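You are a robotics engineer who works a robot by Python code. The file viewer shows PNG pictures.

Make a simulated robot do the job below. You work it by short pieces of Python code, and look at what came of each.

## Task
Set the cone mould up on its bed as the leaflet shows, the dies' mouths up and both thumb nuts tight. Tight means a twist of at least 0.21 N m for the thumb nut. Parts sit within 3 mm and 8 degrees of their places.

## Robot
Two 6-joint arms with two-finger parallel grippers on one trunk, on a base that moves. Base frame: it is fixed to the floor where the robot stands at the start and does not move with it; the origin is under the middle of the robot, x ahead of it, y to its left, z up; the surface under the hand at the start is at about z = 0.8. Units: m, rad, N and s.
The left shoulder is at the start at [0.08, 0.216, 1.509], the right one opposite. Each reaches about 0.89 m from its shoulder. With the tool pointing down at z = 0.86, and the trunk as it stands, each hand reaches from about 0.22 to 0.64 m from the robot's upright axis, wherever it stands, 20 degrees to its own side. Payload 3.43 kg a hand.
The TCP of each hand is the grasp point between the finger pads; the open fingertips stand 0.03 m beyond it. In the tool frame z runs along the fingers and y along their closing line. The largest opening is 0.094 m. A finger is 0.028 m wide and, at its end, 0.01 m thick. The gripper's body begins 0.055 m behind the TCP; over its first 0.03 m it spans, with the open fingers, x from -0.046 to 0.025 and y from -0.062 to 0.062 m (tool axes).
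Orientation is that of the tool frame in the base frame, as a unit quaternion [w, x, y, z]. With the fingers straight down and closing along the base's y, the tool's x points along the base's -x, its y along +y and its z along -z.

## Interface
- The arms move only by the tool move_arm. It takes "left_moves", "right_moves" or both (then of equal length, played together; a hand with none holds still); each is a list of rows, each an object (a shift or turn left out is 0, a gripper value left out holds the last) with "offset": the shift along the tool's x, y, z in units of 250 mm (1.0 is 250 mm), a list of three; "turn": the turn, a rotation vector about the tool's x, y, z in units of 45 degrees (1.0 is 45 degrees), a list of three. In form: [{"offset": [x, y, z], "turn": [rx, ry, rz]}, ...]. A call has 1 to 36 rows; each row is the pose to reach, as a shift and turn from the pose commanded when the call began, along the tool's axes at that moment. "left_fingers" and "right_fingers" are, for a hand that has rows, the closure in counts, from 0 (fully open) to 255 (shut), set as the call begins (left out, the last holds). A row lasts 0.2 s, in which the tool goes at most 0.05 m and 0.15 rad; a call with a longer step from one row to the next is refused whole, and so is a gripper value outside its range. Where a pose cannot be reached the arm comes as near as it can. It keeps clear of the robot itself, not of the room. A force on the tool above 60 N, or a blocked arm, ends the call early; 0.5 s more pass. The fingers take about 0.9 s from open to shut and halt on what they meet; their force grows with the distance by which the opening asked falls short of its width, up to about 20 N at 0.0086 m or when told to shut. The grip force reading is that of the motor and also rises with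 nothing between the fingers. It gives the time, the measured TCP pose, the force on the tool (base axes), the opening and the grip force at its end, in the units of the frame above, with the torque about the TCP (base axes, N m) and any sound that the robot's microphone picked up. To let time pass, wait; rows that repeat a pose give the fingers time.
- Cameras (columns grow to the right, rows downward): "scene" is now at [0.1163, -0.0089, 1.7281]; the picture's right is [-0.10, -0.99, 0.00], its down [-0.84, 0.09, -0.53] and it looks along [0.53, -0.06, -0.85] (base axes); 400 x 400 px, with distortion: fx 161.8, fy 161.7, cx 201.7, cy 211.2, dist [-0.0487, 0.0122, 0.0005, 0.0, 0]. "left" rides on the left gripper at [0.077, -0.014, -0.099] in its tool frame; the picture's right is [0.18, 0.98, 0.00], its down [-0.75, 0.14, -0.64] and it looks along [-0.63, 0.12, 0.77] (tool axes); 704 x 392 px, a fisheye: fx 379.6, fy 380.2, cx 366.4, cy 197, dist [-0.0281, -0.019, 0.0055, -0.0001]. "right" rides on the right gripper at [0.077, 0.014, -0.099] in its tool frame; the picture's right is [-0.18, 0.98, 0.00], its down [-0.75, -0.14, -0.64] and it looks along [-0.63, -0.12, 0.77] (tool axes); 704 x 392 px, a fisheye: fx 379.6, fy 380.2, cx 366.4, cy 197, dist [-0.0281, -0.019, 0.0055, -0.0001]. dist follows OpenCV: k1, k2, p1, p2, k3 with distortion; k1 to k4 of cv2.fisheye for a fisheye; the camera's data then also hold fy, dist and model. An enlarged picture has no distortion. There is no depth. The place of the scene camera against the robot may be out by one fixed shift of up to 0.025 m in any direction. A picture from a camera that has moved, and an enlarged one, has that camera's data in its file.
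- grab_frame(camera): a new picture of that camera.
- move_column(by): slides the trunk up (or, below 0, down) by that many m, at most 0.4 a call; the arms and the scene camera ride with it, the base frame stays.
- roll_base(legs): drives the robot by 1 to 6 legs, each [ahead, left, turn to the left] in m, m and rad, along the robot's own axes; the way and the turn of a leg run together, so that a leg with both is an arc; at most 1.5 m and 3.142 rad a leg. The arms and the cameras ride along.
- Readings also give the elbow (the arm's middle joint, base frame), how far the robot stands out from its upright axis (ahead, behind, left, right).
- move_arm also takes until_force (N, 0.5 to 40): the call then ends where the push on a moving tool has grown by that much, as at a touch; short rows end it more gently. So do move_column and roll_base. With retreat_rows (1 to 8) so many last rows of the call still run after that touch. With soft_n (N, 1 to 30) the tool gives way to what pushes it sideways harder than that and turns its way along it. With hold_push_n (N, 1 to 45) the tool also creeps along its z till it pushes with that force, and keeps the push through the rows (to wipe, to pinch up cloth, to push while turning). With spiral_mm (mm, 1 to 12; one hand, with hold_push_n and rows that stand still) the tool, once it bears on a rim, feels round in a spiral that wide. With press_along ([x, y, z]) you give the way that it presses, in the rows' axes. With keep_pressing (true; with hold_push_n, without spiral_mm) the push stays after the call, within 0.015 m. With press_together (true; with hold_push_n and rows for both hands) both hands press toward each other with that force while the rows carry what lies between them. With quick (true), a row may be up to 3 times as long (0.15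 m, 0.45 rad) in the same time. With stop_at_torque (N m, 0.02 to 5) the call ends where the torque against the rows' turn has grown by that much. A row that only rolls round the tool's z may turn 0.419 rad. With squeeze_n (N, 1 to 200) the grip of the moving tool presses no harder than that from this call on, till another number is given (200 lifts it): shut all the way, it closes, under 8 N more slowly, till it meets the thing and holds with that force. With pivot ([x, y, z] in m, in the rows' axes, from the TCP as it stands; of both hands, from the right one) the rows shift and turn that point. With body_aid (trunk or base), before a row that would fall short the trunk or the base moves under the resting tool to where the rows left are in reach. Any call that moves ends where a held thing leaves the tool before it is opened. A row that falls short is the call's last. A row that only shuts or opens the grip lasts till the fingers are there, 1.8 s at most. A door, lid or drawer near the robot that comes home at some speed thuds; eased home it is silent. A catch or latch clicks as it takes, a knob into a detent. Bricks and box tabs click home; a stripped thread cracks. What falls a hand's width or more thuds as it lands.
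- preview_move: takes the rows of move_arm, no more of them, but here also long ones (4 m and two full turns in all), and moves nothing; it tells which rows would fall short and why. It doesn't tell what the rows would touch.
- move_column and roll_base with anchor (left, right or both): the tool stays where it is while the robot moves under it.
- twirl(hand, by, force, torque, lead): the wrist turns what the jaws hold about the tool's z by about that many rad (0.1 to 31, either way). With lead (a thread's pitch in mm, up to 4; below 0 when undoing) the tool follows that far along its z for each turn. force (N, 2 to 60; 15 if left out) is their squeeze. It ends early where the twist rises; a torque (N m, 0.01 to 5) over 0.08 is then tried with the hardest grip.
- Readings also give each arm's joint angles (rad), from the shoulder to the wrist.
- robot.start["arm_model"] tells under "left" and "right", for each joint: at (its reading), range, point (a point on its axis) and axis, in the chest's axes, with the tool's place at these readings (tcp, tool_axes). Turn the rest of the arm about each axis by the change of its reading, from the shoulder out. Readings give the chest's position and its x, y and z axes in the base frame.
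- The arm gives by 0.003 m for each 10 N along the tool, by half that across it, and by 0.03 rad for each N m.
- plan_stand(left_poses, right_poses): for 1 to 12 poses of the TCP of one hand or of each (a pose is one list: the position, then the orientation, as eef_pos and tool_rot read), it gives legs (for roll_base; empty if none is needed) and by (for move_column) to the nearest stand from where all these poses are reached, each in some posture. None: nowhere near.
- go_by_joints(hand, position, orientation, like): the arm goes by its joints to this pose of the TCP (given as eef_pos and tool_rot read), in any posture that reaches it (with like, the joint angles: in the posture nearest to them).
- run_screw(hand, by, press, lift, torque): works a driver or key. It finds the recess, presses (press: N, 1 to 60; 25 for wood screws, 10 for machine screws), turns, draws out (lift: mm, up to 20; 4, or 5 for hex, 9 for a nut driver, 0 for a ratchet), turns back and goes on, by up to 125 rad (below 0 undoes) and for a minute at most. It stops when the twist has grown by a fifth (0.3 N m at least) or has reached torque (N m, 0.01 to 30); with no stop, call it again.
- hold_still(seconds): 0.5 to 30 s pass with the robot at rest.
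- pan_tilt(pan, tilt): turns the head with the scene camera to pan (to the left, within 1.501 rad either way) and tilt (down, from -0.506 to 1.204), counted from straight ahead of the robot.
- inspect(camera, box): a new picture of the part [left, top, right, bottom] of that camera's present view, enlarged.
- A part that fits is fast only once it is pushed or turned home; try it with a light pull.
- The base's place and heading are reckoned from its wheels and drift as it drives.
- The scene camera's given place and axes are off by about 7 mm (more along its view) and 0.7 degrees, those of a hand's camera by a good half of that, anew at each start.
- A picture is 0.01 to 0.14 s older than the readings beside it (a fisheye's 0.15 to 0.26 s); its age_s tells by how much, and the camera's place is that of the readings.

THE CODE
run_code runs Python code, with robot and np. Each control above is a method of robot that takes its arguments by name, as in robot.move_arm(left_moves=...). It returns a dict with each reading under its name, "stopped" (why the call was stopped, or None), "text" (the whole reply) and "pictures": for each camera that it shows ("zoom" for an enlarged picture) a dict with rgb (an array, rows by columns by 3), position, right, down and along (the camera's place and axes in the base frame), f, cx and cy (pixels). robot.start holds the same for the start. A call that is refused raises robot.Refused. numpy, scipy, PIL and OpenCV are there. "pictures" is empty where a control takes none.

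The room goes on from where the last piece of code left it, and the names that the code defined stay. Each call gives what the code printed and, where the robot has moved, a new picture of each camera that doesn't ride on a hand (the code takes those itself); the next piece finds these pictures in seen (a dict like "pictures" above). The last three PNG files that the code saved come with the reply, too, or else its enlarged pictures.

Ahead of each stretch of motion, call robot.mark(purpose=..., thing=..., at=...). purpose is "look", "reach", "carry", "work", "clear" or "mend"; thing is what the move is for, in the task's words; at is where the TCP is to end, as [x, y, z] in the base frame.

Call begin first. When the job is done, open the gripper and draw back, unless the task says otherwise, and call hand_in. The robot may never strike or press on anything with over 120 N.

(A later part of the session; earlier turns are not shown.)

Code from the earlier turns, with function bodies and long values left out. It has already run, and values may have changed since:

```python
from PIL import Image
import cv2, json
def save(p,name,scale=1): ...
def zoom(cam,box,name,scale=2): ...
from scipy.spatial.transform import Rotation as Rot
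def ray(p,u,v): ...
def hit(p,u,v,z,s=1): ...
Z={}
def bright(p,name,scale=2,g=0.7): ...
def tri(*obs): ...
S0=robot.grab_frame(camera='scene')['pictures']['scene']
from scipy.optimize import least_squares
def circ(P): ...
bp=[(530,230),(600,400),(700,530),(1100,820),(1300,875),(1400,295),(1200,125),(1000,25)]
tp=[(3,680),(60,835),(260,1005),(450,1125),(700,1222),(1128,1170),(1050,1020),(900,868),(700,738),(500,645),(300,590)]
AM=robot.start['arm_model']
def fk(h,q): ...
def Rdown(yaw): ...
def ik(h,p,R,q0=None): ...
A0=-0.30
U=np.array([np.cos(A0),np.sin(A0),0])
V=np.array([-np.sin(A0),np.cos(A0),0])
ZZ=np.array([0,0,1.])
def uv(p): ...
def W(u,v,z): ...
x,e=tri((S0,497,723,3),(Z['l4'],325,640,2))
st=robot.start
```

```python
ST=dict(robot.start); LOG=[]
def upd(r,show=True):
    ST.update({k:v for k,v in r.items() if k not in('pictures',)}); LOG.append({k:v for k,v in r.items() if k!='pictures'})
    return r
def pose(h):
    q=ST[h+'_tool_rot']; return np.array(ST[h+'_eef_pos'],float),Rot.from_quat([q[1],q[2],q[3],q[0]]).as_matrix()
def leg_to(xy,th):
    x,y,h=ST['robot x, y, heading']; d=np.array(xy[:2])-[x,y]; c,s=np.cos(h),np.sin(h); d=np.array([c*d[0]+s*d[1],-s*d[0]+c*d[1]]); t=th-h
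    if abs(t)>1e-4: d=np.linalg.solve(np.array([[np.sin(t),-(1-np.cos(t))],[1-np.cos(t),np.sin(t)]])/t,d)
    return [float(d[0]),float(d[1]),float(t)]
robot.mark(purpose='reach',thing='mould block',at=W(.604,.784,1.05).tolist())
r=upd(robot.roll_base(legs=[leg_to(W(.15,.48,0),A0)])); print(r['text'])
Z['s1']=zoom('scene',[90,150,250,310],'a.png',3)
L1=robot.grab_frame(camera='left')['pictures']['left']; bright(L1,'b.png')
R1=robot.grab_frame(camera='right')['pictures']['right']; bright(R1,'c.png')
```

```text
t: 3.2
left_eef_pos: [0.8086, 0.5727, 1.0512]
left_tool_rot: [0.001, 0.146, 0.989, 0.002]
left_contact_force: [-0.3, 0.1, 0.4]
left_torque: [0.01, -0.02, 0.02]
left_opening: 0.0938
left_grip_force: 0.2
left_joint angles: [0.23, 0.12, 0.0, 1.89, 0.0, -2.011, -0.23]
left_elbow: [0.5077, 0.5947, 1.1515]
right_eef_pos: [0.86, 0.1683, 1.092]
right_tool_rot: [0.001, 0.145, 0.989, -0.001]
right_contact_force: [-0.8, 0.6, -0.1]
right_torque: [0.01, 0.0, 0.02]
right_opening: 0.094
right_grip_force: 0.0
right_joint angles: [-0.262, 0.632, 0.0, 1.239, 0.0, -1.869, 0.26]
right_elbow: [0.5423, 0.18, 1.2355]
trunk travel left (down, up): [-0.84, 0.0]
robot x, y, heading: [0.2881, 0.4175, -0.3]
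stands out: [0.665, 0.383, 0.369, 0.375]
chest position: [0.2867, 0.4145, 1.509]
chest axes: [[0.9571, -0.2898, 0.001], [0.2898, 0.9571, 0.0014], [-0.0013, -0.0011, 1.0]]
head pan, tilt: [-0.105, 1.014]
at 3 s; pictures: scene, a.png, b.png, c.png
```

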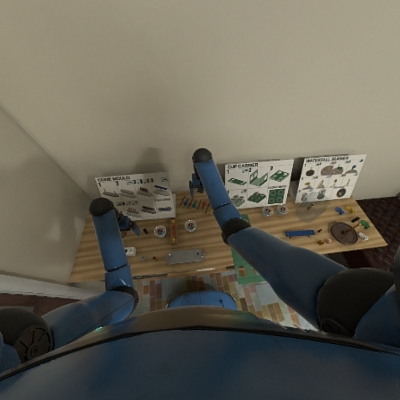

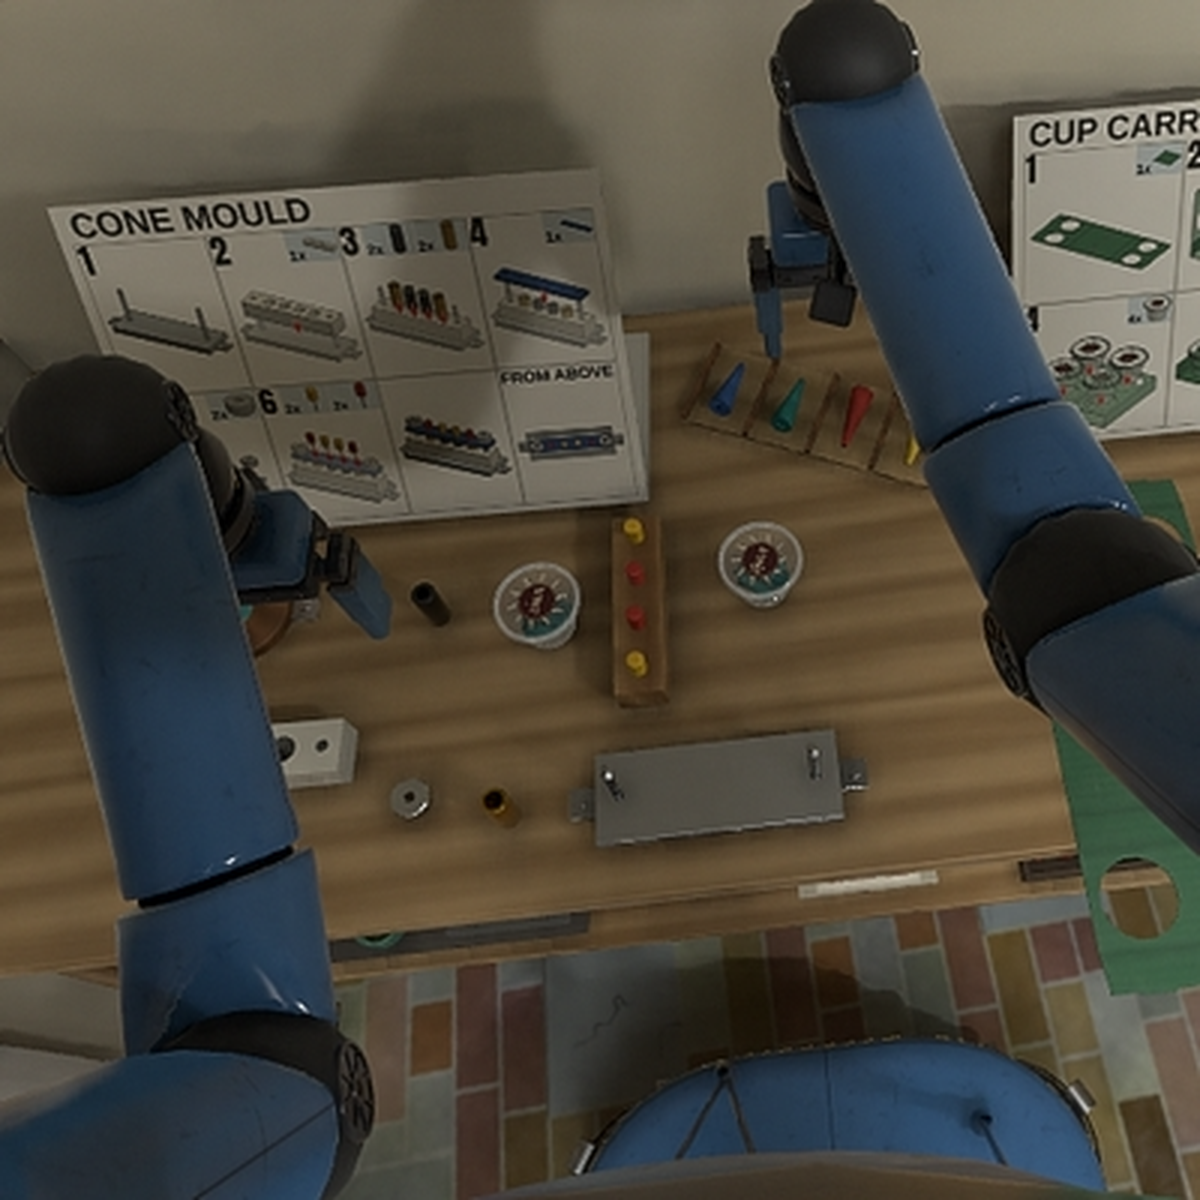

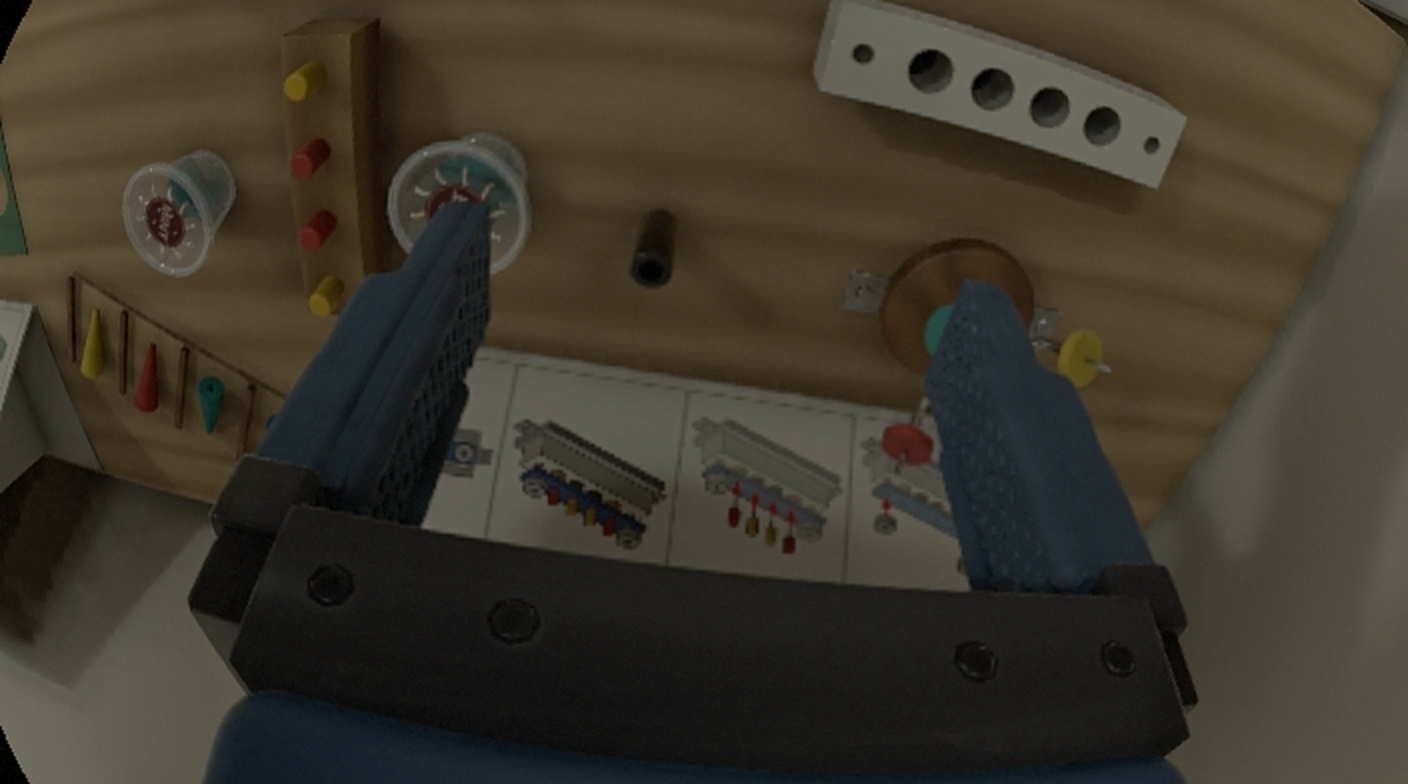

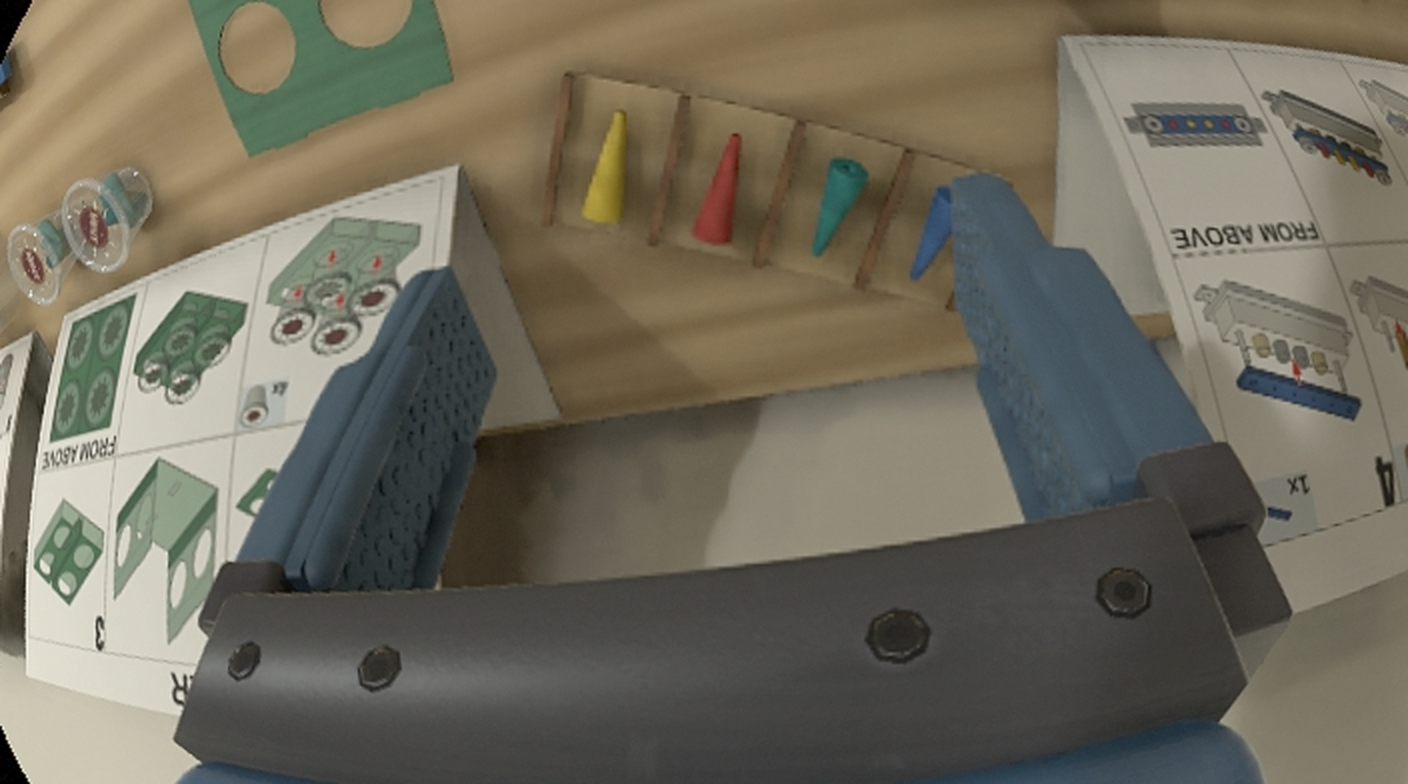

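```python
def camR(p): 
    M=np.c_[p['right'],p['down'],p['along']]; u,s,vt=np.linalg.svd(M); return u@vt
def proj(p,P):
    P=np.atleast_2d(P); c=(P-p['position'])@camR(p)
    if p.get('model')=='fisheye':
        r=np.hypot(c[:,0],c[:,1]); th=np.arctan2(r,c[:,2]); k=p['dist']; td=th*(1+k[0]*th**2+k[1]*th**4+k[2]*th**6+k[3]*th**8)
        return np.c_[p['cx']+p['f']*td*c[:,0]/r,p['cy']+p['fy']*td*c[:,1]/r]
    x=c[:,0]/c[:,2]; y=c[:,1]/c[:,2]
    if p.get('model')=='radial':
        r2=x*x+y*y; k=p['dist']; g=1+k[0]*r2+k[1]*r2*r2; x=x*g; y=y*g
    return np.c_[p['cx']+p['f']*x,p['cy']+p['f']*y]
def grab(cam): 
    p=robot.grab_frame(camera=cam)['pictures'][cam]; p['cam']=cam; return p
def look(cam,P,size=0,full=None):
    full=full or grab(cam); H,Wd=full['rgb'].shape[:2]; u,v=proj(full,P)[0]
    u=float(np.clip(u,5,Wd-5)); v=float(np.clip(v,5,H-5)); h=max(size/2,5)
    hu=min(h,u,Wd-u); hv=min(h,v,H-v)
    p=robot.inspect(camera=cam,box=[u-hu,v-hv,u+hu,v+hv])['pictures']['zoom']; p['cam']=cam; p['full']={k:full[k] for k in('position','right','down','along')}
    return p
def sheet(ps,name,cols=2,g=0.7,sz=704):
    ims=[cv2.resize((255*((p['rgb'] if isinstance(p,dict) else p)/255.)**g).astype(np.uint8),(sz,sz),interpolation=cv2.INTER_CUBIC) for p in ps]
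    while len(ims)%cols: ims.append(np.zeros_like(ims[0]))
    Image.fromarray(np.vstack([np.hstack(ims[i:i+cols]) for i in range(0,len(ims),cols)])).save(name)
L1=grab('left'); R1=grab('right')
for h,p in(('left',L1),('right',R1)):
    P,R=pose(h); print(h,R.T@(p['position']-P)); print(R.T@camR(p))
a=[look('left',W(.59,.915,.835),220),look('left',W(.535,.74,.83),160),look('left',W(.53,.54,.85),220),look('left',W(.706,.773,.84),100)]
print([(p['f'],p['cx'],p['cy'],p['along']) for p in a],L1['along'])
sheet(a,'a.png')
V1=a
```

```text
left [ 0.0772 -0.0131 -0.0996]
[[ 0.1829 -0.7537 -0.6312]
 [ 0.9831  0.1413  0.1162]
 [ 0.0016 -0.6418  0.7668]]
right [ 0.0775  0.0121 -0.0981]
[[-0.1854 -0.7543 -0.6298]
 [ 0.9827 -0.1434 -0.1175]
 [-0.0017 -0.6406  0.7679]]
[(831.1, -75.2, 773.1, array([ 0.6398, -0.0684, -0.7655])), (1446.9, 544.8, 1181.6, array([ 0.6398, -0.0684, -0.7655])), (425.2, 911.7, 911.7, array([ 0.6398, -0.0684, -0.7655])), (2505.1, 604.8, 827.0, array([ 0.6398, -0.0684, -0.7655]))] [ 0.6398 -0.0684 -0.7655]
at 3 s; pictures: a.png
```

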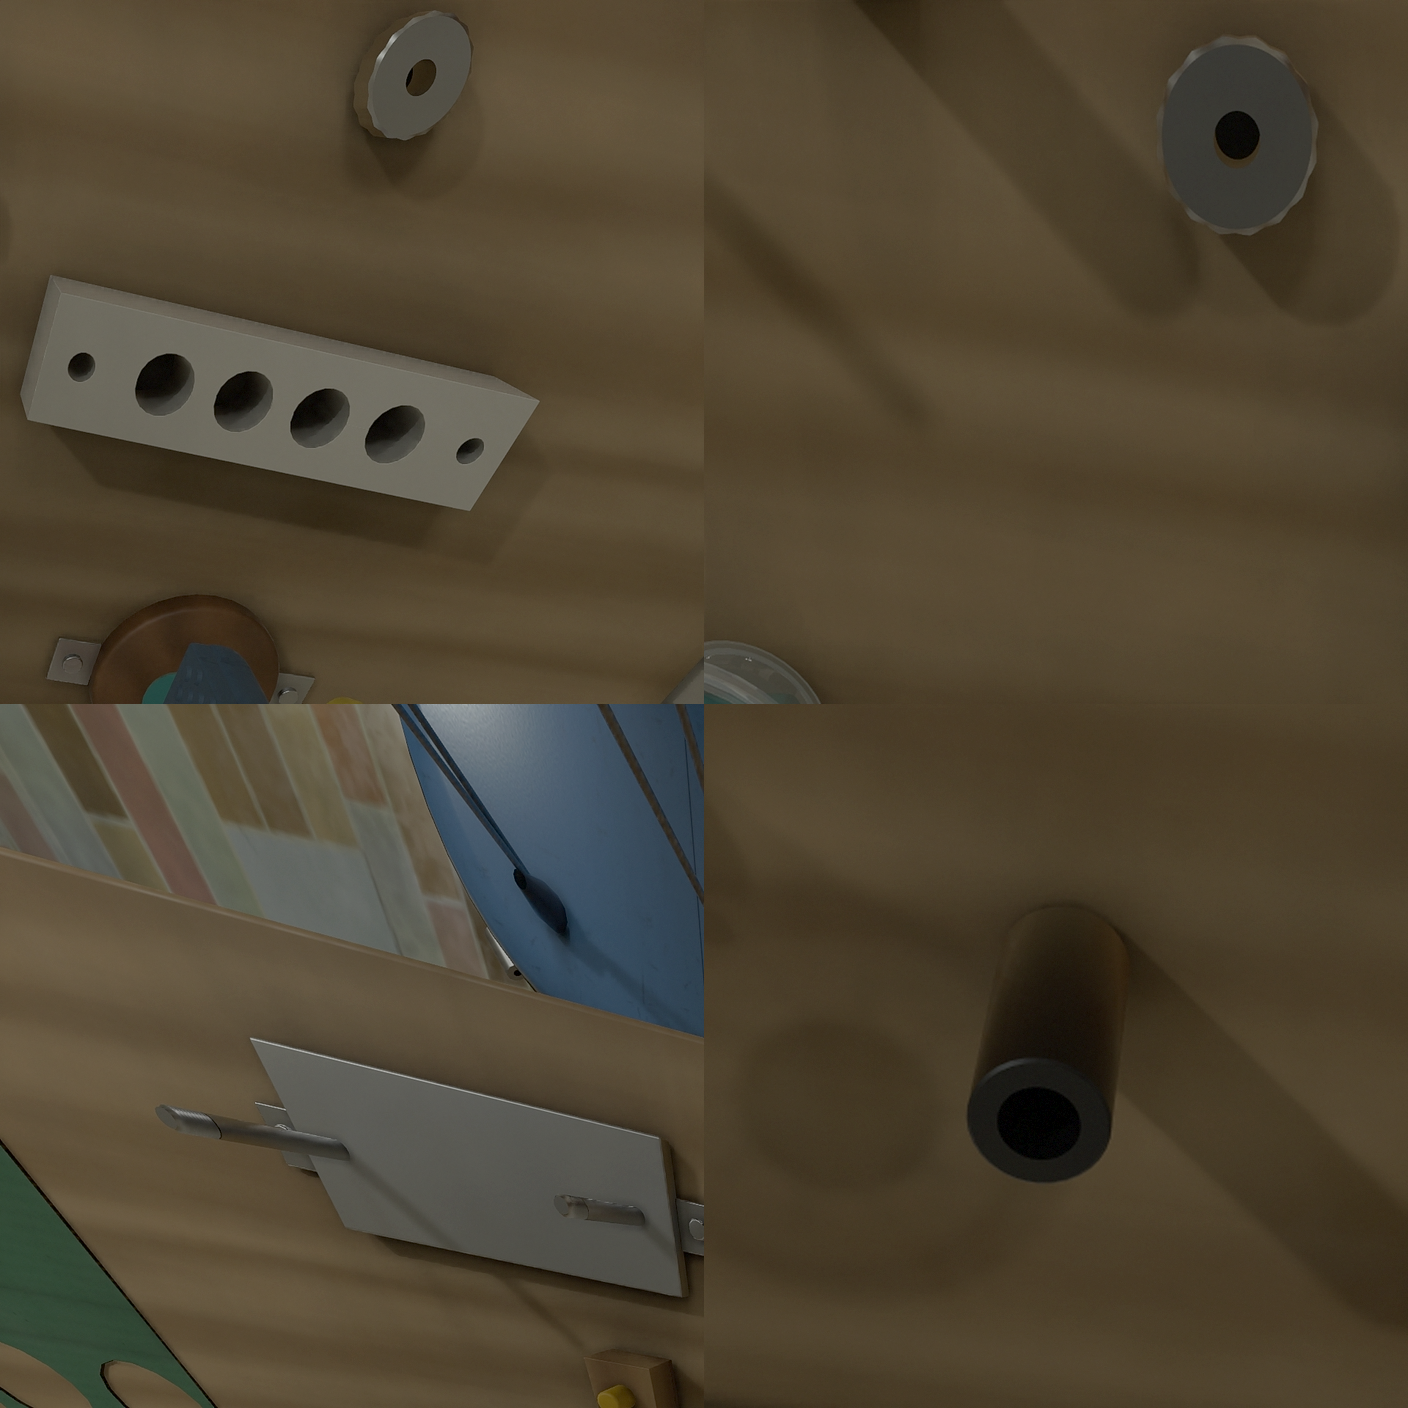

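```python
def zb(cam,u,v,s):
    p=robot.inspect(camera=cam,box=[u-s/2,v-s/2,u+s/2,v+s/2])['pictures']['zoom']; p['cam']=cam; return p
FL=[zb('left',225,150,118),zb('left',495,185,118)]; FR=[zb('right',215,180,118),zb('right',500,135,118)]
sheet(FL+FR,'a.png',g=0.5)
FB=[zb('left',210,290,160),zb('left',520,310,160),zb('right',160,310,160),zb('right',510,290,160)]
sheet(FB,'b.png',g=0.5)
print(L1['position'],R1['position'],grab('left')['position'])
```

```text
[0.7307 0.5821 1.1506] [0.7891 0.2024 1.1899] [0.7307 0.5821 1.1506]
at 3 s; pictures: a.png, b.png
```

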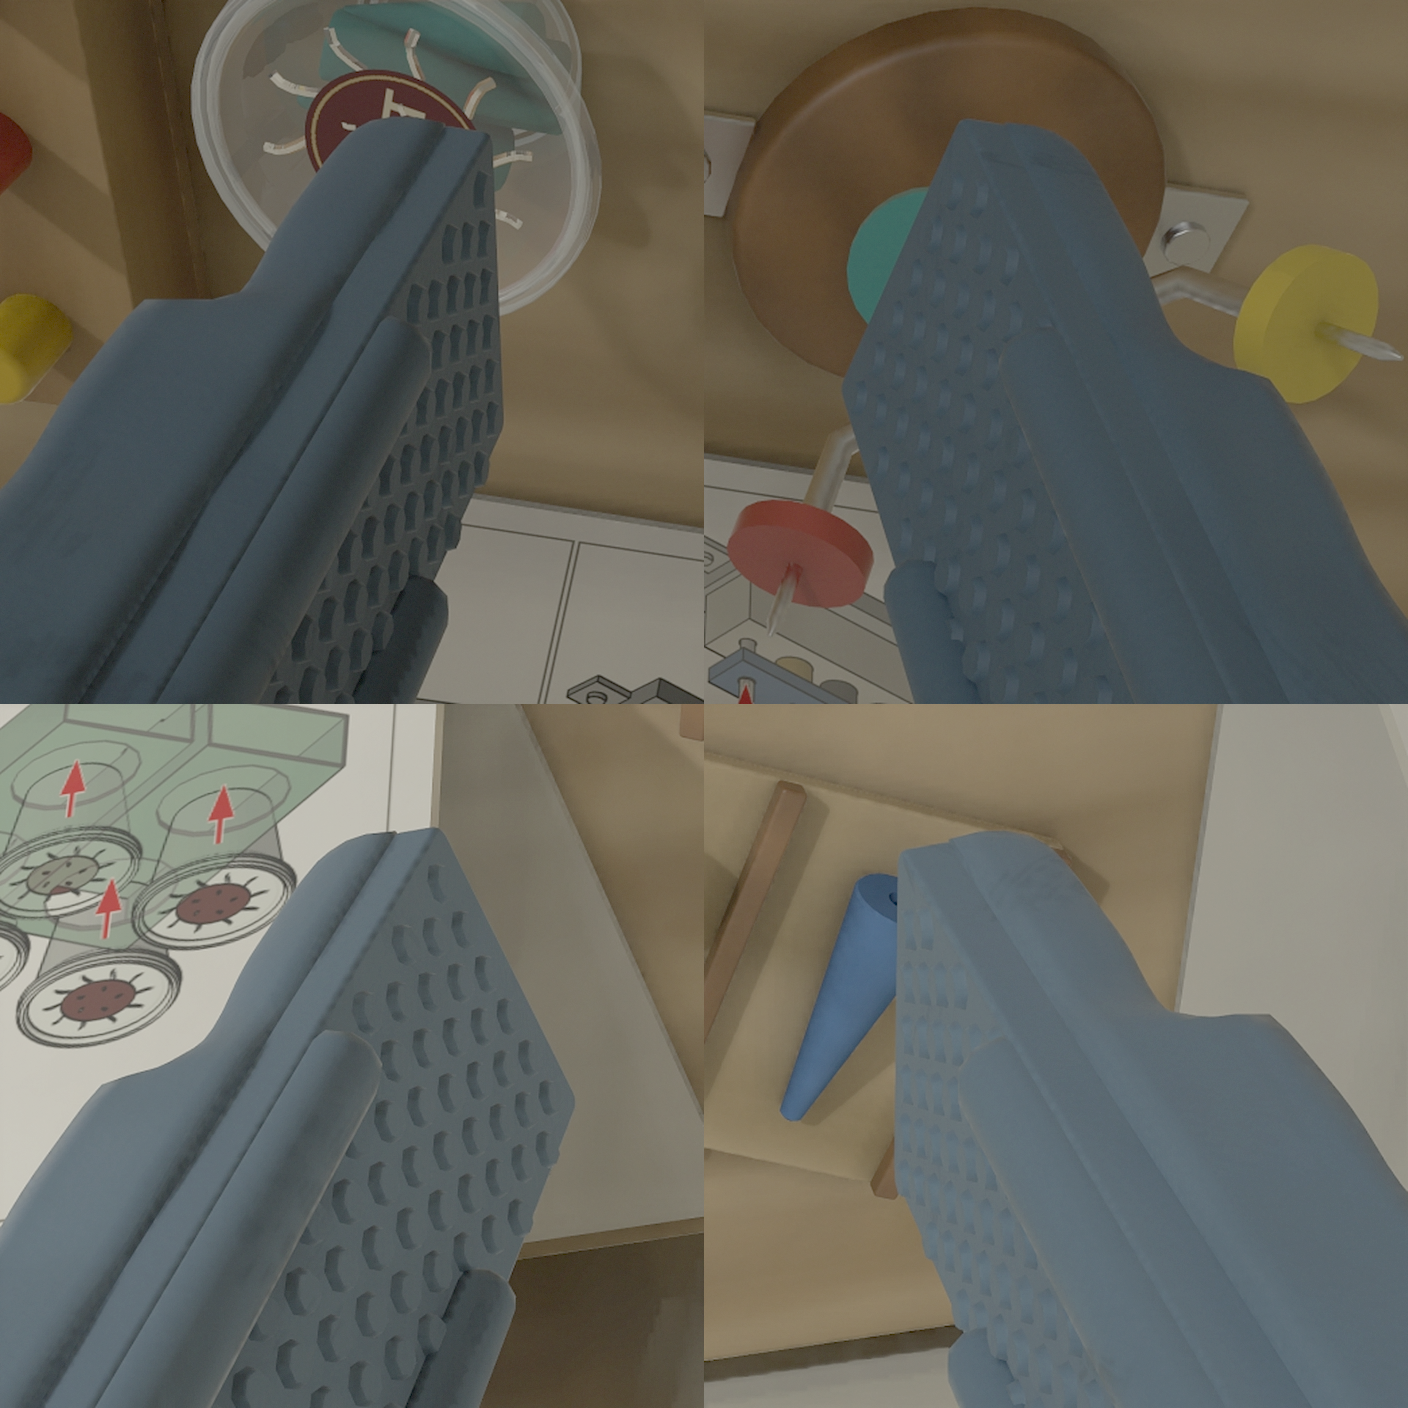

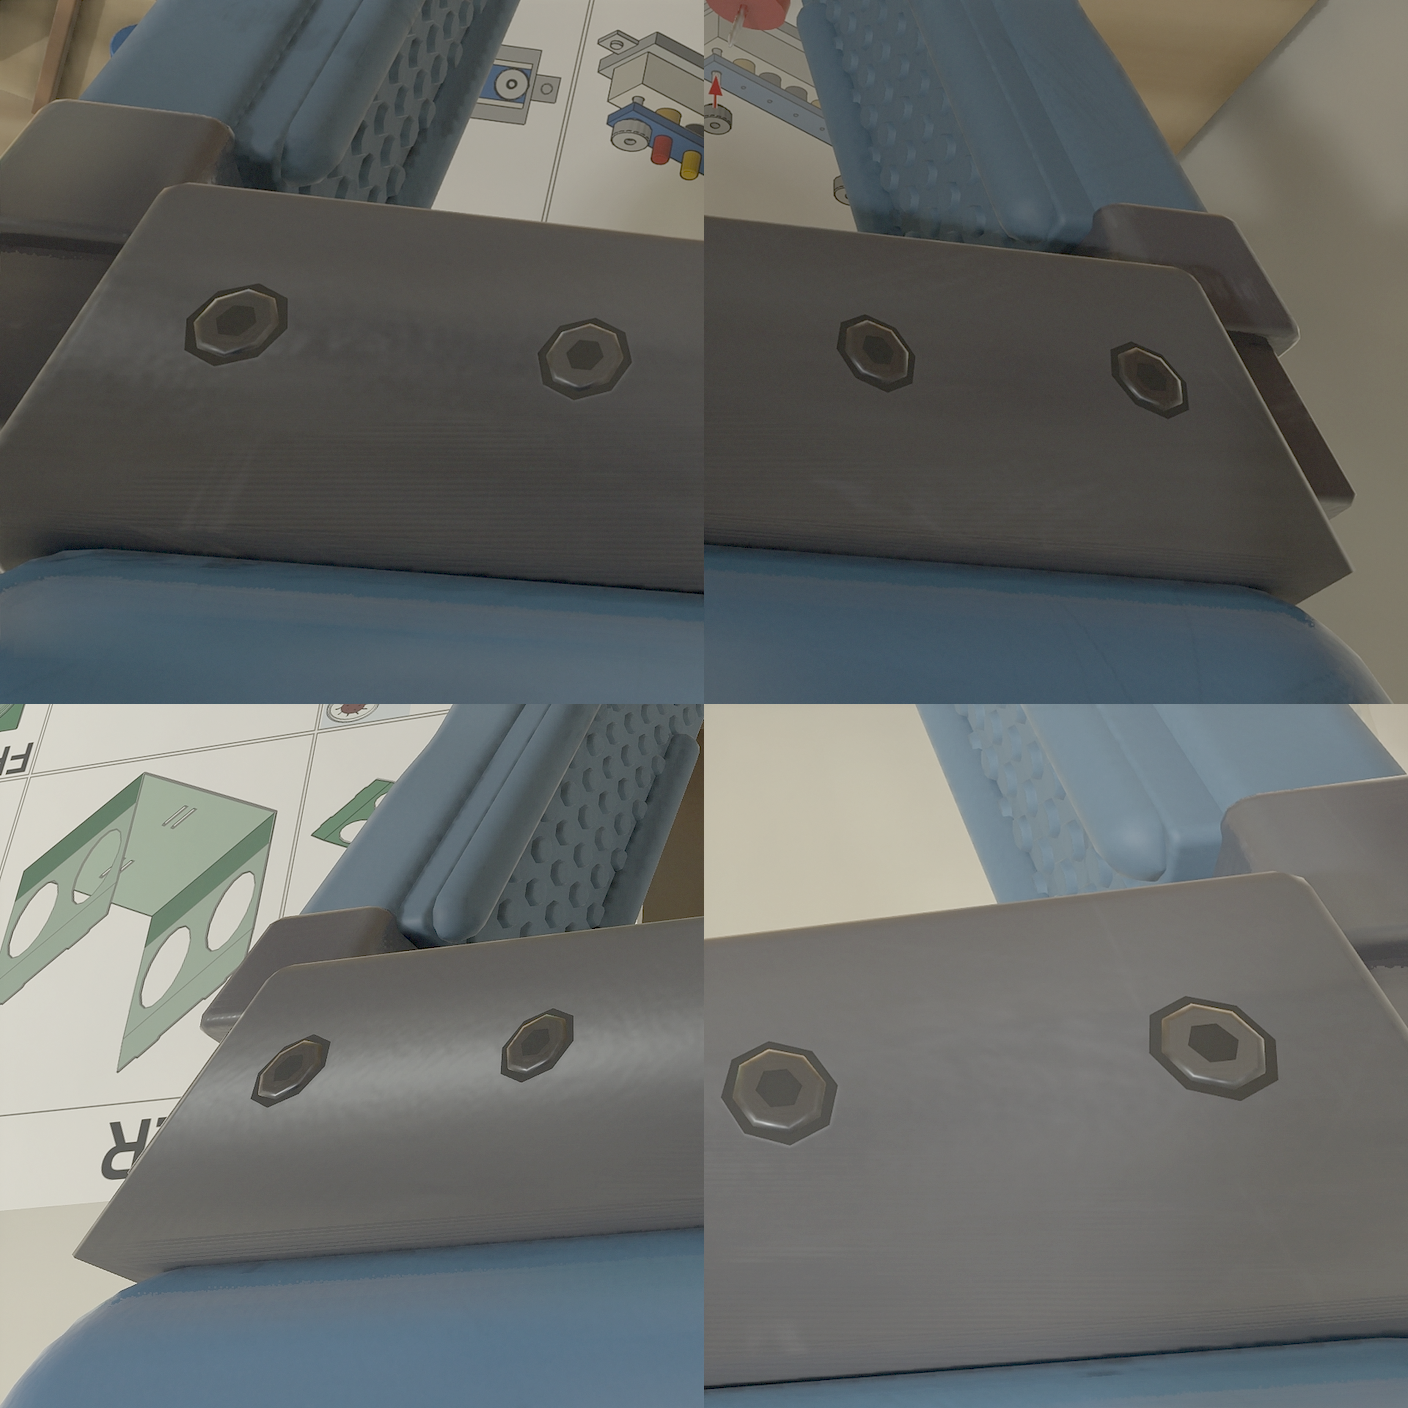

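```python
def nomR(s):
    a=np.radians(10.6)*s; b=np.radians(39.95)
    r=np.array([np.sin(a),np.cos(a),0]); f=np.array([-np.cos(a),np.sin(a),0]); al=f*np.sin(b)+ZZ*np.cos(b)
    return np.c_[r,np.cross(al,r),al]
NOM={'left':(np.array([.0772,-.014,-.099]),nomR(1)),'right':(np.array([.0772,.014,-.099]),nomR(-1))}
print(NOM['left'][1])
def nrm(p,u,v): return np.array([(u-p['cx'])/p['f'],(v-p['cy'])/p['f']])
GOBS={'left':[(nrm(FL[0],489,134),'n',-1),(nrm(FL[0],503,424),'f',-1),(nrm(FL[1],256,120),'n',1),(nrm(FL[1],137,386),'f',1),
 (nrm(FB[0],236,321),'b1',-1),(nrm(FB[0],585,355),'b2',-1),(nrm(FB[1],173,350),'b2',1),(nrm(FB[1],448,376),'b1',1)],
 'right':[(nrm(FR[0],438,124),'n',-1),(nrm(FR[0],575,399),'f',-1),(nrm(FR[1],195,148),'n',1),(nrm(FR[1],191,468),'f',1),
 (nrm(FB[2],289,363),'b1',-1),(nrm(FB[2],537,338),'b2',-1),(nrm(FB[3],75,384),'b2',1),(nrm(FB[3],510,339),'b1',1)]}
def mount(h,x): return NOM[h][0]+x[:3],Rot.from_rotvec(x[3:6]).as_matrix()@NOM[h][1]
def gres(x):
    w,ho,tz,bx,bz,b1,b2=x[12:19]; res=[]
    for i,h in enumerate(('left','right')):
        t,R=mount(h,x[6*i:6*i+6]); res+=list(x[6*i:6*i+3]/.0025)+list(x[6*i+3:6*i+6]/.005)
        for n,k,s in GOBS[h]:
            P={'n':[w,s*ho,tz],'f':[-w,s*ho,tz],'b1':[bx,s*b1,bz],'b2':[bx,s*b2,bz]}[k]; c=R.T@(np.array(P)-t)
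            res+=list((c[:2]/c[2]-n)/(.0015 if k in 'nf' else .0008))
    return np.array(res+[(ho-.047)/.0007,(tz-.03)/.001])
s=least_squares(gres,np.r_[np.zeros(12),.013,.047,.03,.025,-.06,.04,.02],x_scale=.001); GX=s.x; print(s.x, s.fun.round(1))
print(np.sqrt(np.diag(np.linalg.inv(s.jac.T@s.jac))))
```

```text
[[ 0.184  -0.7535 -0.6312]
 [ 0.9829  0.141   0.1181]
 [ 0.     -0.6421  0.7666]]
[ 0.0045  0.0013 -0.0006 -0.0005 -0.0021  0.0061 -0.005   0.0042  0.0054 -0.005   0.0025 -0.0026  0.0136  0.0479  0.0292  0.024  -0.0647  0.0396  0.0217] [ 1.8  0.5 -0.2 -0.1 -0.4  1.2  0.4  0.1 -0.4  0.4  0.2 -0.4  0.   0.2 -0.5 -0.2  0.5  0.1  0.6 -0.4 -0.6  0.5 -2.   1.7  2.2 -1.   0.5 -0.5  0.4 -0.1 -0.2
 -0.9  0.   0.3  0.   0.3  0.3  0.5 -0.3 -0.4 -0.1  0.   0.1 -0.1  1.2 -0.8]
[0.0009 0.0002 0.0013 0.001  0.0034 0.0015 0.0008 0.0003 0.0013 0.001  0.0034 0.0015 0.0002 0.0005 0.0009 0.0006 0.0011 0.0005 0.0003]
at 3 s; pictures: none, as the robot has not moved
```

```python
from scipy.ndimage import map_coordinates, gaussian_filter
MX={'left':GX[:6].copy(),'right':GX[6:12].copy()}
def toolof(p):
    t,R=NOM[p['cam']]; Rt=camR(p)@R.T; return np.array(p['position'])-Rt@t,Rt
def cal(p,T=None):
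    Pt,Rt=T if T is not None else toolof(p); t,R=mount(p['cam'],MX[p['cam']]); q=dict(p); M=Rt@R
    q.update(position=Pt+Rt@t,right=M[:,0],down=M[:,1],along=M[:,2],tool=(Pt,Rt)); return q
def fitc(p,c,r,w=.0015,sign=0,ang=None,it=3,draw=None,sig=1.0,fixr=False,chan=None):
    """fit a horizontal circle at height c[2]; sign +1: brighter outside"""
    img=p['rgb'].astype(float)
    img=gaussian_filter(img,(sig,sig,0)); c=np.array(c,float)
    th=np.linspace(0,2*np.pi,120,endpoint=False) if ang is None else np.radians(np.asarray(ang,float))+A0
    D=np.c_[np.cos(th),np.sin(th),0*th]
    for k in range(it):
        s=np.linspace(-w,w,41); P=c+(r+s)[None,:,None]*D[:,None,:]; q=proj(p,P.reshape(-1,3))
        I=np.stack([map_coordinates(img[...,j],[q[:,1],q[:,0]],order=1,cval=np.nan).reshape(len(th),-1) for j in range(3)],-1)
        G=np.gradient(I,axis=1); G=np.linalg.norm(G,axis=2) if sign==0 else sign*(G@(np.ones(3) if chan is None else np.array(chan,float)))
        ok=~np.isnan(G).any(1); G=np.nan_to_num(G); j=np.clip(G.argmax(1),1,39); i=np.arange(len(th))
        den=G[i,j-1]-2*G[i,j]+G[i,j+1]; d=np.clip(np.where(abs(den)>1e-9,.5*(G[i,j-1]-G[i,j+1])/(den+1e-12),0),-1,1)
        E=(c+(r+s[j]+d*(s[1]-s[0]))[:,None]*D)[ok]
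        r0=r; f=least_squares(lambda x:np.linalg.norm(E[:,:2]-x[:2],axis=1)-(r0 if fixr else x[2]),[c[0],c[1],r],loss='cauchy',f_scale=max(w/10,.00008),x_scale=.001)
        c[:2]=f.x[:2]; r=r0 if fixr else f.x[2]; w=max(w*.6,.0005)
    if draw is not None:
        for x,y in proj(p,c+r*D[::4]): cv2.circle(draw,(int(round(x)),int(round(y))),1,(255,0,0),-1)
    return c,round(float(r),5),round(float(np.median(abs(f.fun))),5)
def hit1(p,u,v,z): return hit(p,u,v,z,1)
p=cal(V1[0]); im=p['rgb'].copy(); H=[]
for (u,v),r in zip([(82,367),(165,385),(244,401),(320,418),(395,434),(470,451)],[.005,.011,.011,.011,.011,.005]):
    c,rr,e=fitc(p,hit1(p,u,v,.835),r,sign=1,draw=im); H.append(c); print(uv(c),rr,e)
print(np.linalg.norm(np.diff(H,axis=0),axis=1),np.linalg.norm(H[0]-H[-1]))
print('top corners',[uv(hit1(p,u,v,.835)) for u,v in[(61,292),(28,420),(470,510),(539,401)]])
print('bottom corners',[uv(hit1(p,u,v,.8)) for u,v in[(50,275),(20,396),(497,377)]])
print('nut2',uv(hit1(p,421,77,.815)))
c,rr,e=fitc(cal(V1[1]),hit1(cal(V1[1]),533,139,.815),.0165); print('nut1',uv(c),rr,e)
c,rr,e=fitc(cal(V1[3]),hit1(cal(V1[3]),335,419,.846),.006,sign=1); print('blk1',uv(c),rr,e)
c,rr,e=fitc(cal(V1[3]),c,.0103); print('blk1',uv(c),rr,e, uv(hit1(cal(V1[3]),365,200,.8)))
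p=cal(V1[2]); print('bed',[uv(hit1(p,u,v-704,.812)) for u,v in[(250,1038),(660,1138),(683,1297),(347,1229)]])
print('studs',[uv(hit1(p,u,v-704,.882)) for u,v in[(167,1119),(562,1206)]])
q=look('right',W(.53,.54,.85),330); Vr1=q; sheet([im,q],'a.png')
```

```text
[0.5895 0.8428 0.835 ] 0.00475 4e-05
[0.5898 0.8738 0.835 ] 0.0104 6e-05
[0.59   0.9039 0.835 ] 0.01042 5e-05
[0.5903 0.934  0.835 ] 0.01042 7e-05
[0.5906 0.9641 0.835 ] 0.01043 8e-05
[0.5908 0.9952 0.835 ] 0.00478 8e-05
[0.031  0.0301 0.0301 0.0301 0.0311] 0.1523680802534776
top corners [array([0.5684, 0.8292, 0.835 ]), array([0.6104, 0.8291, 0.835 ]), array([0.6116, 1.0092, 0.835 ]), array([0.5702, 1.0093, 0.835 ])]
bottom corners [array([0.5691, 0.8298, 0.8   ]), array([0.6119, 0.8298, 0.8   ]), array([0.5705, 1.0132, 0.8   ])]
nut2 [0.4944 0.9257 0.815 ]
nut1 [0.5472 0.7765 0.815 ] 0.01521 0.00016
blk1 [0.7081 0.7703 0.846 ] 0.00587 2e-05
blk1 [0.7077 0.7704 0.846 ] 0.01009 5e-05 [0.6973 0.77   0.8   ]
bed [array([0.5006, 0.4437, 0.812 ]), array([0.4984, 0.6327, 0.812 ]), array([0.5675, 0.6341, 0.812 ]), array([0.5702, 0.4448, 0.812 ])]
studs [array([0.5353, 0.4614, 0.882 ]), array([0.5333, 0.6139, 0.882 ])]
at 3 s; pictures: a.png
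```

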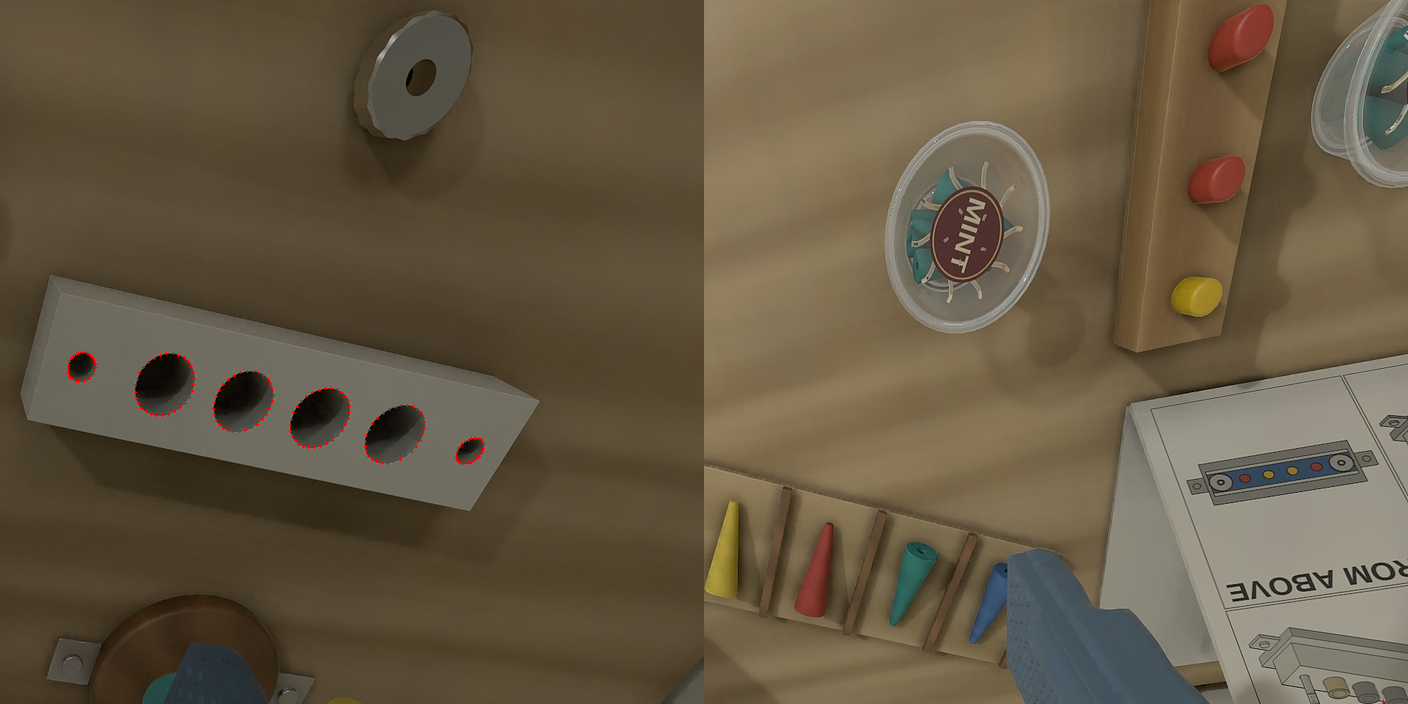

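```python
Z['r5']['cam']='right'
for n,a,b in [('teal',(766,360),(1305,963)),('tealtip',(752,352),(1365,970)),('red',(855,236),(1077,1090)),('blk1',None,None)][:3]:
    x,e=tri((Z['l1'],*a,3),(cal(Z['r5']),*b,2)); print(n,uv(x),e)
x,e=tri((Z['l2'],276,339,3),(cal(Z['r5']),838,903,2)); print('blk1',uv(x),e)
CMD={}
for h,p in(('left',L1),('right',R1)):
    CMD[h]=((pose(h)[0]+toolof(p)[0])/2,Rdown(-.294))
def Rw(deg): return Rdown(A0+np.radians(deg))
def path(start,wps,v=.04,w=.13,rad=.03,ease=True):
    pts=[start]+list(wps); P=[];Q=[]
    for (p0,R0),(p1,R1) in zip(pts[:-1],pts[1:]):
        rv=Rot.from_matrix(R0.T@R1).as_rotvec(); n=max(int(20*max(np.linalg.norm(p1-p0)/v,np.linalg.norm(rv)/w)),2)
        for t in np.arange(n)/n: P.append(p0+(p1-p0)*t); Q.append(R0@Rot.from_rotvec(rv*t).as_matrix())
    P.append(pts[-1][0]); Q.append(pts[-1][1]); P=np.array(P); N=len(P); k=int(20*rad/v)
    Ps=np.array([P[i-min(k,i,N-1-i):i+min(k,i,N-1-i)+1].mean(0) for i in range(N)])
    L=(N-1)/20; n=int(np.ceil(L+(1 if ease and L>1 else 0))); wt=np.ones(n)
    if ease and n>2: wt[0]=wt[-1]=.5
    s=np.cumsum(wt)/wt.sum()*(N-1)
    return [(Ps[int(round(i))],Q[int(round(i))]) for i in s]
def rows(h,poses):
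    P0,R0=CMD[h]
    return [{'offset':(R0.T@(p-P0)/.25).tolist(),'turn':(Rot.from_matrix(R0.T@R).as_rotvec()/(np.pi/4)).tolist()} for p,R in poses]
def cnt(op): return int(round(255*(1-np.clip(op/.094,0,1))))
def report(h):
    P,R=pose(h); print(h,'at',uv(P),'err mm',(uv(P-CMD[h][0])*1e3).round(1),'rot',(uv(Rot.from_matrix(R@CMD[h][1].T).as_rotvec())).round(4),'F',uv(np.array(ST[h+'_contact_force'])).round(1),'T',uv(np.array(ST[h+'_torque'])).round(2),'open',ST[h+'_opening'],'grip',ST[h+'_grip_force'],'q',ST[h+'_joint angles'])
def go(left=None,right=None,lo=None,ro=None,v=.04,w=.13,rad=.03,preview=False,raw=False,**kw):
    ps={h:(wp if raw else path(CMD[h],wp,v,w,rad)) for h,wp in(('left',left),('right',right)) if wp}
    n=max(len(x) for x in ps.values())
    for h in ps:
        k=1.0
        while len(ps[h])<n and not raw:
            k*=.97; c=path(CMD[h],{'left':left,'right':right}[h],v*k,w*k,rad)
            if len(c)>n or k<.05: break
            ps[h]=c
        ps[h]=ps[h]+[ps[h][-1]]*(n-len(ps[h]))
    a={h+'_moves':rows(h,x) for h,x in ps.items()}
    if preview: r=robot.preview_move(**a); print(n,r['text']); return r
    if lo is not None: a['left_fingers']=cnt(lo)
    if ro is not None: a['right_fingers']=cnt(ro)
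    r=upd(robot.move_arm(**a,**kw))
    for h in ps: CMD[h]=ps[h][-1]
    print('rows',n,'t',r['t'],'stopped',r['stopped'],'chest z',r['chest position'][2],{k:v for k,v in r.items() if k not in robot.start})
    for h in ps: report(h)
    return r
PARK=(W(.52,.20,1.04),Rw(20))
go(left=[(W(.590,.90,.99),Rw(70)),(W(.590,.919,.90),Rw(89.5))],right=[PARK],preview=True)
```

```text
teal [0.6926 0.9026 0.8889] [0.0048, 0.0048]
tealtip [0.6869 0.8979 0.9008] [0.005, 0.005]
red [0.7631 0.9048 0.8879] [0.005, 0.005]
blk1 [0.7075 0.7683 0.8525] [0.0053, 0.0053]
13 right hand would fall short: row 6, 7, 8, 9, 10 (row 6: joint 5 at its end (1 is at the shoulder); short by 0.01 m and 0.017 rad; another posture of the arm reaches the last pose; with body_aid the robot looks for a place from which the rows are in reach)
at 3 s; pictures: scene
```

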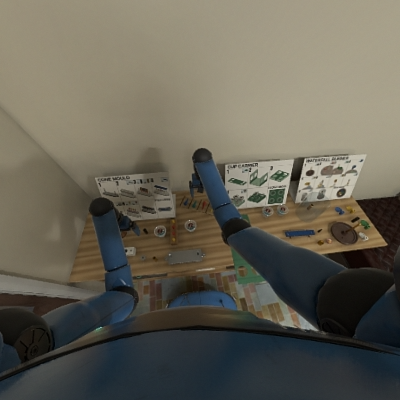

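```python
PARK=(W(.52,.20,1.025),Rw(20))
robot.mark(purpose='reach',thing='mould block',at=W(.590,.919,.845).tolist())
r=go(left=[(W(.588,.905,.99),Rw(70)),(W(.590,.919,.90),Rw(89.5))],right=[(W(.67,.33,1.045),Rw(8)),PARK],lo=.068)
def fuse(h):
    f=grab(h); a=toolof(f); b=pose(h); print(h,'cam-derived err mm',(uv(a[0]-CMD[h][0])*1e3).round(1),'rot',uv(Rot.from_matrix(a[1]@CMD[h][1].T).as_rotvec())); return f
L2=fuse('left'); R2=fuse('right')
V2=[look('left',W(.59,.87,.835),200),look('left',W(.59,.96,.835),150),look('right',W(.535,.54,.85),170),look('right',W(.56,.85,.85),120)]
sheet(V2,'a.png'); bright(L2,'b.png'); bright(R2,'c.png')
```

```text
rows 13 t 6.3 stopped None chest z 1.5075 {"left joints allow a turn about the tool's z of": [4.014, -1.92], "right joints allow a turn about the tool's z of": [3.491, -2.269]}
left at [0.5916 0.9224 0.8992] err mm [ 1.6  3.4 -0.8] rot [ 0.0044 -0.0008 -0.0007] F [ 0.3 -0.6  0.6] T [ 0.   -0.01  0.  ] open 0.0678 grip 0.0 q [0.546, 0.199, 0.0, 1.309, -0.002, -1.504, 1.009]
right at [0.5217 0.2008 1.0245] err mm [ 1.7  0.8 -0.5] rot [-0.0025  0.0013  0.0009] F [ 0.   1.3 -0.5] T [0.01 0.01 0.01] open 0.094 grip 0.0 q [0.234, -0.14, 0.0, 2.096, -0.003, -1.957, -0.579]
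left cam-derived err mm [ 1.9  1.2 -1.9] rot [ 0.0018 -0.0001  0.0023]
right cam-derived err mm [ 2.2  1.5 -1.1] rot [-0.0021  0.0022  0.0013]
at 7 s; pictures: scene, a.png, b.png, c.png
```

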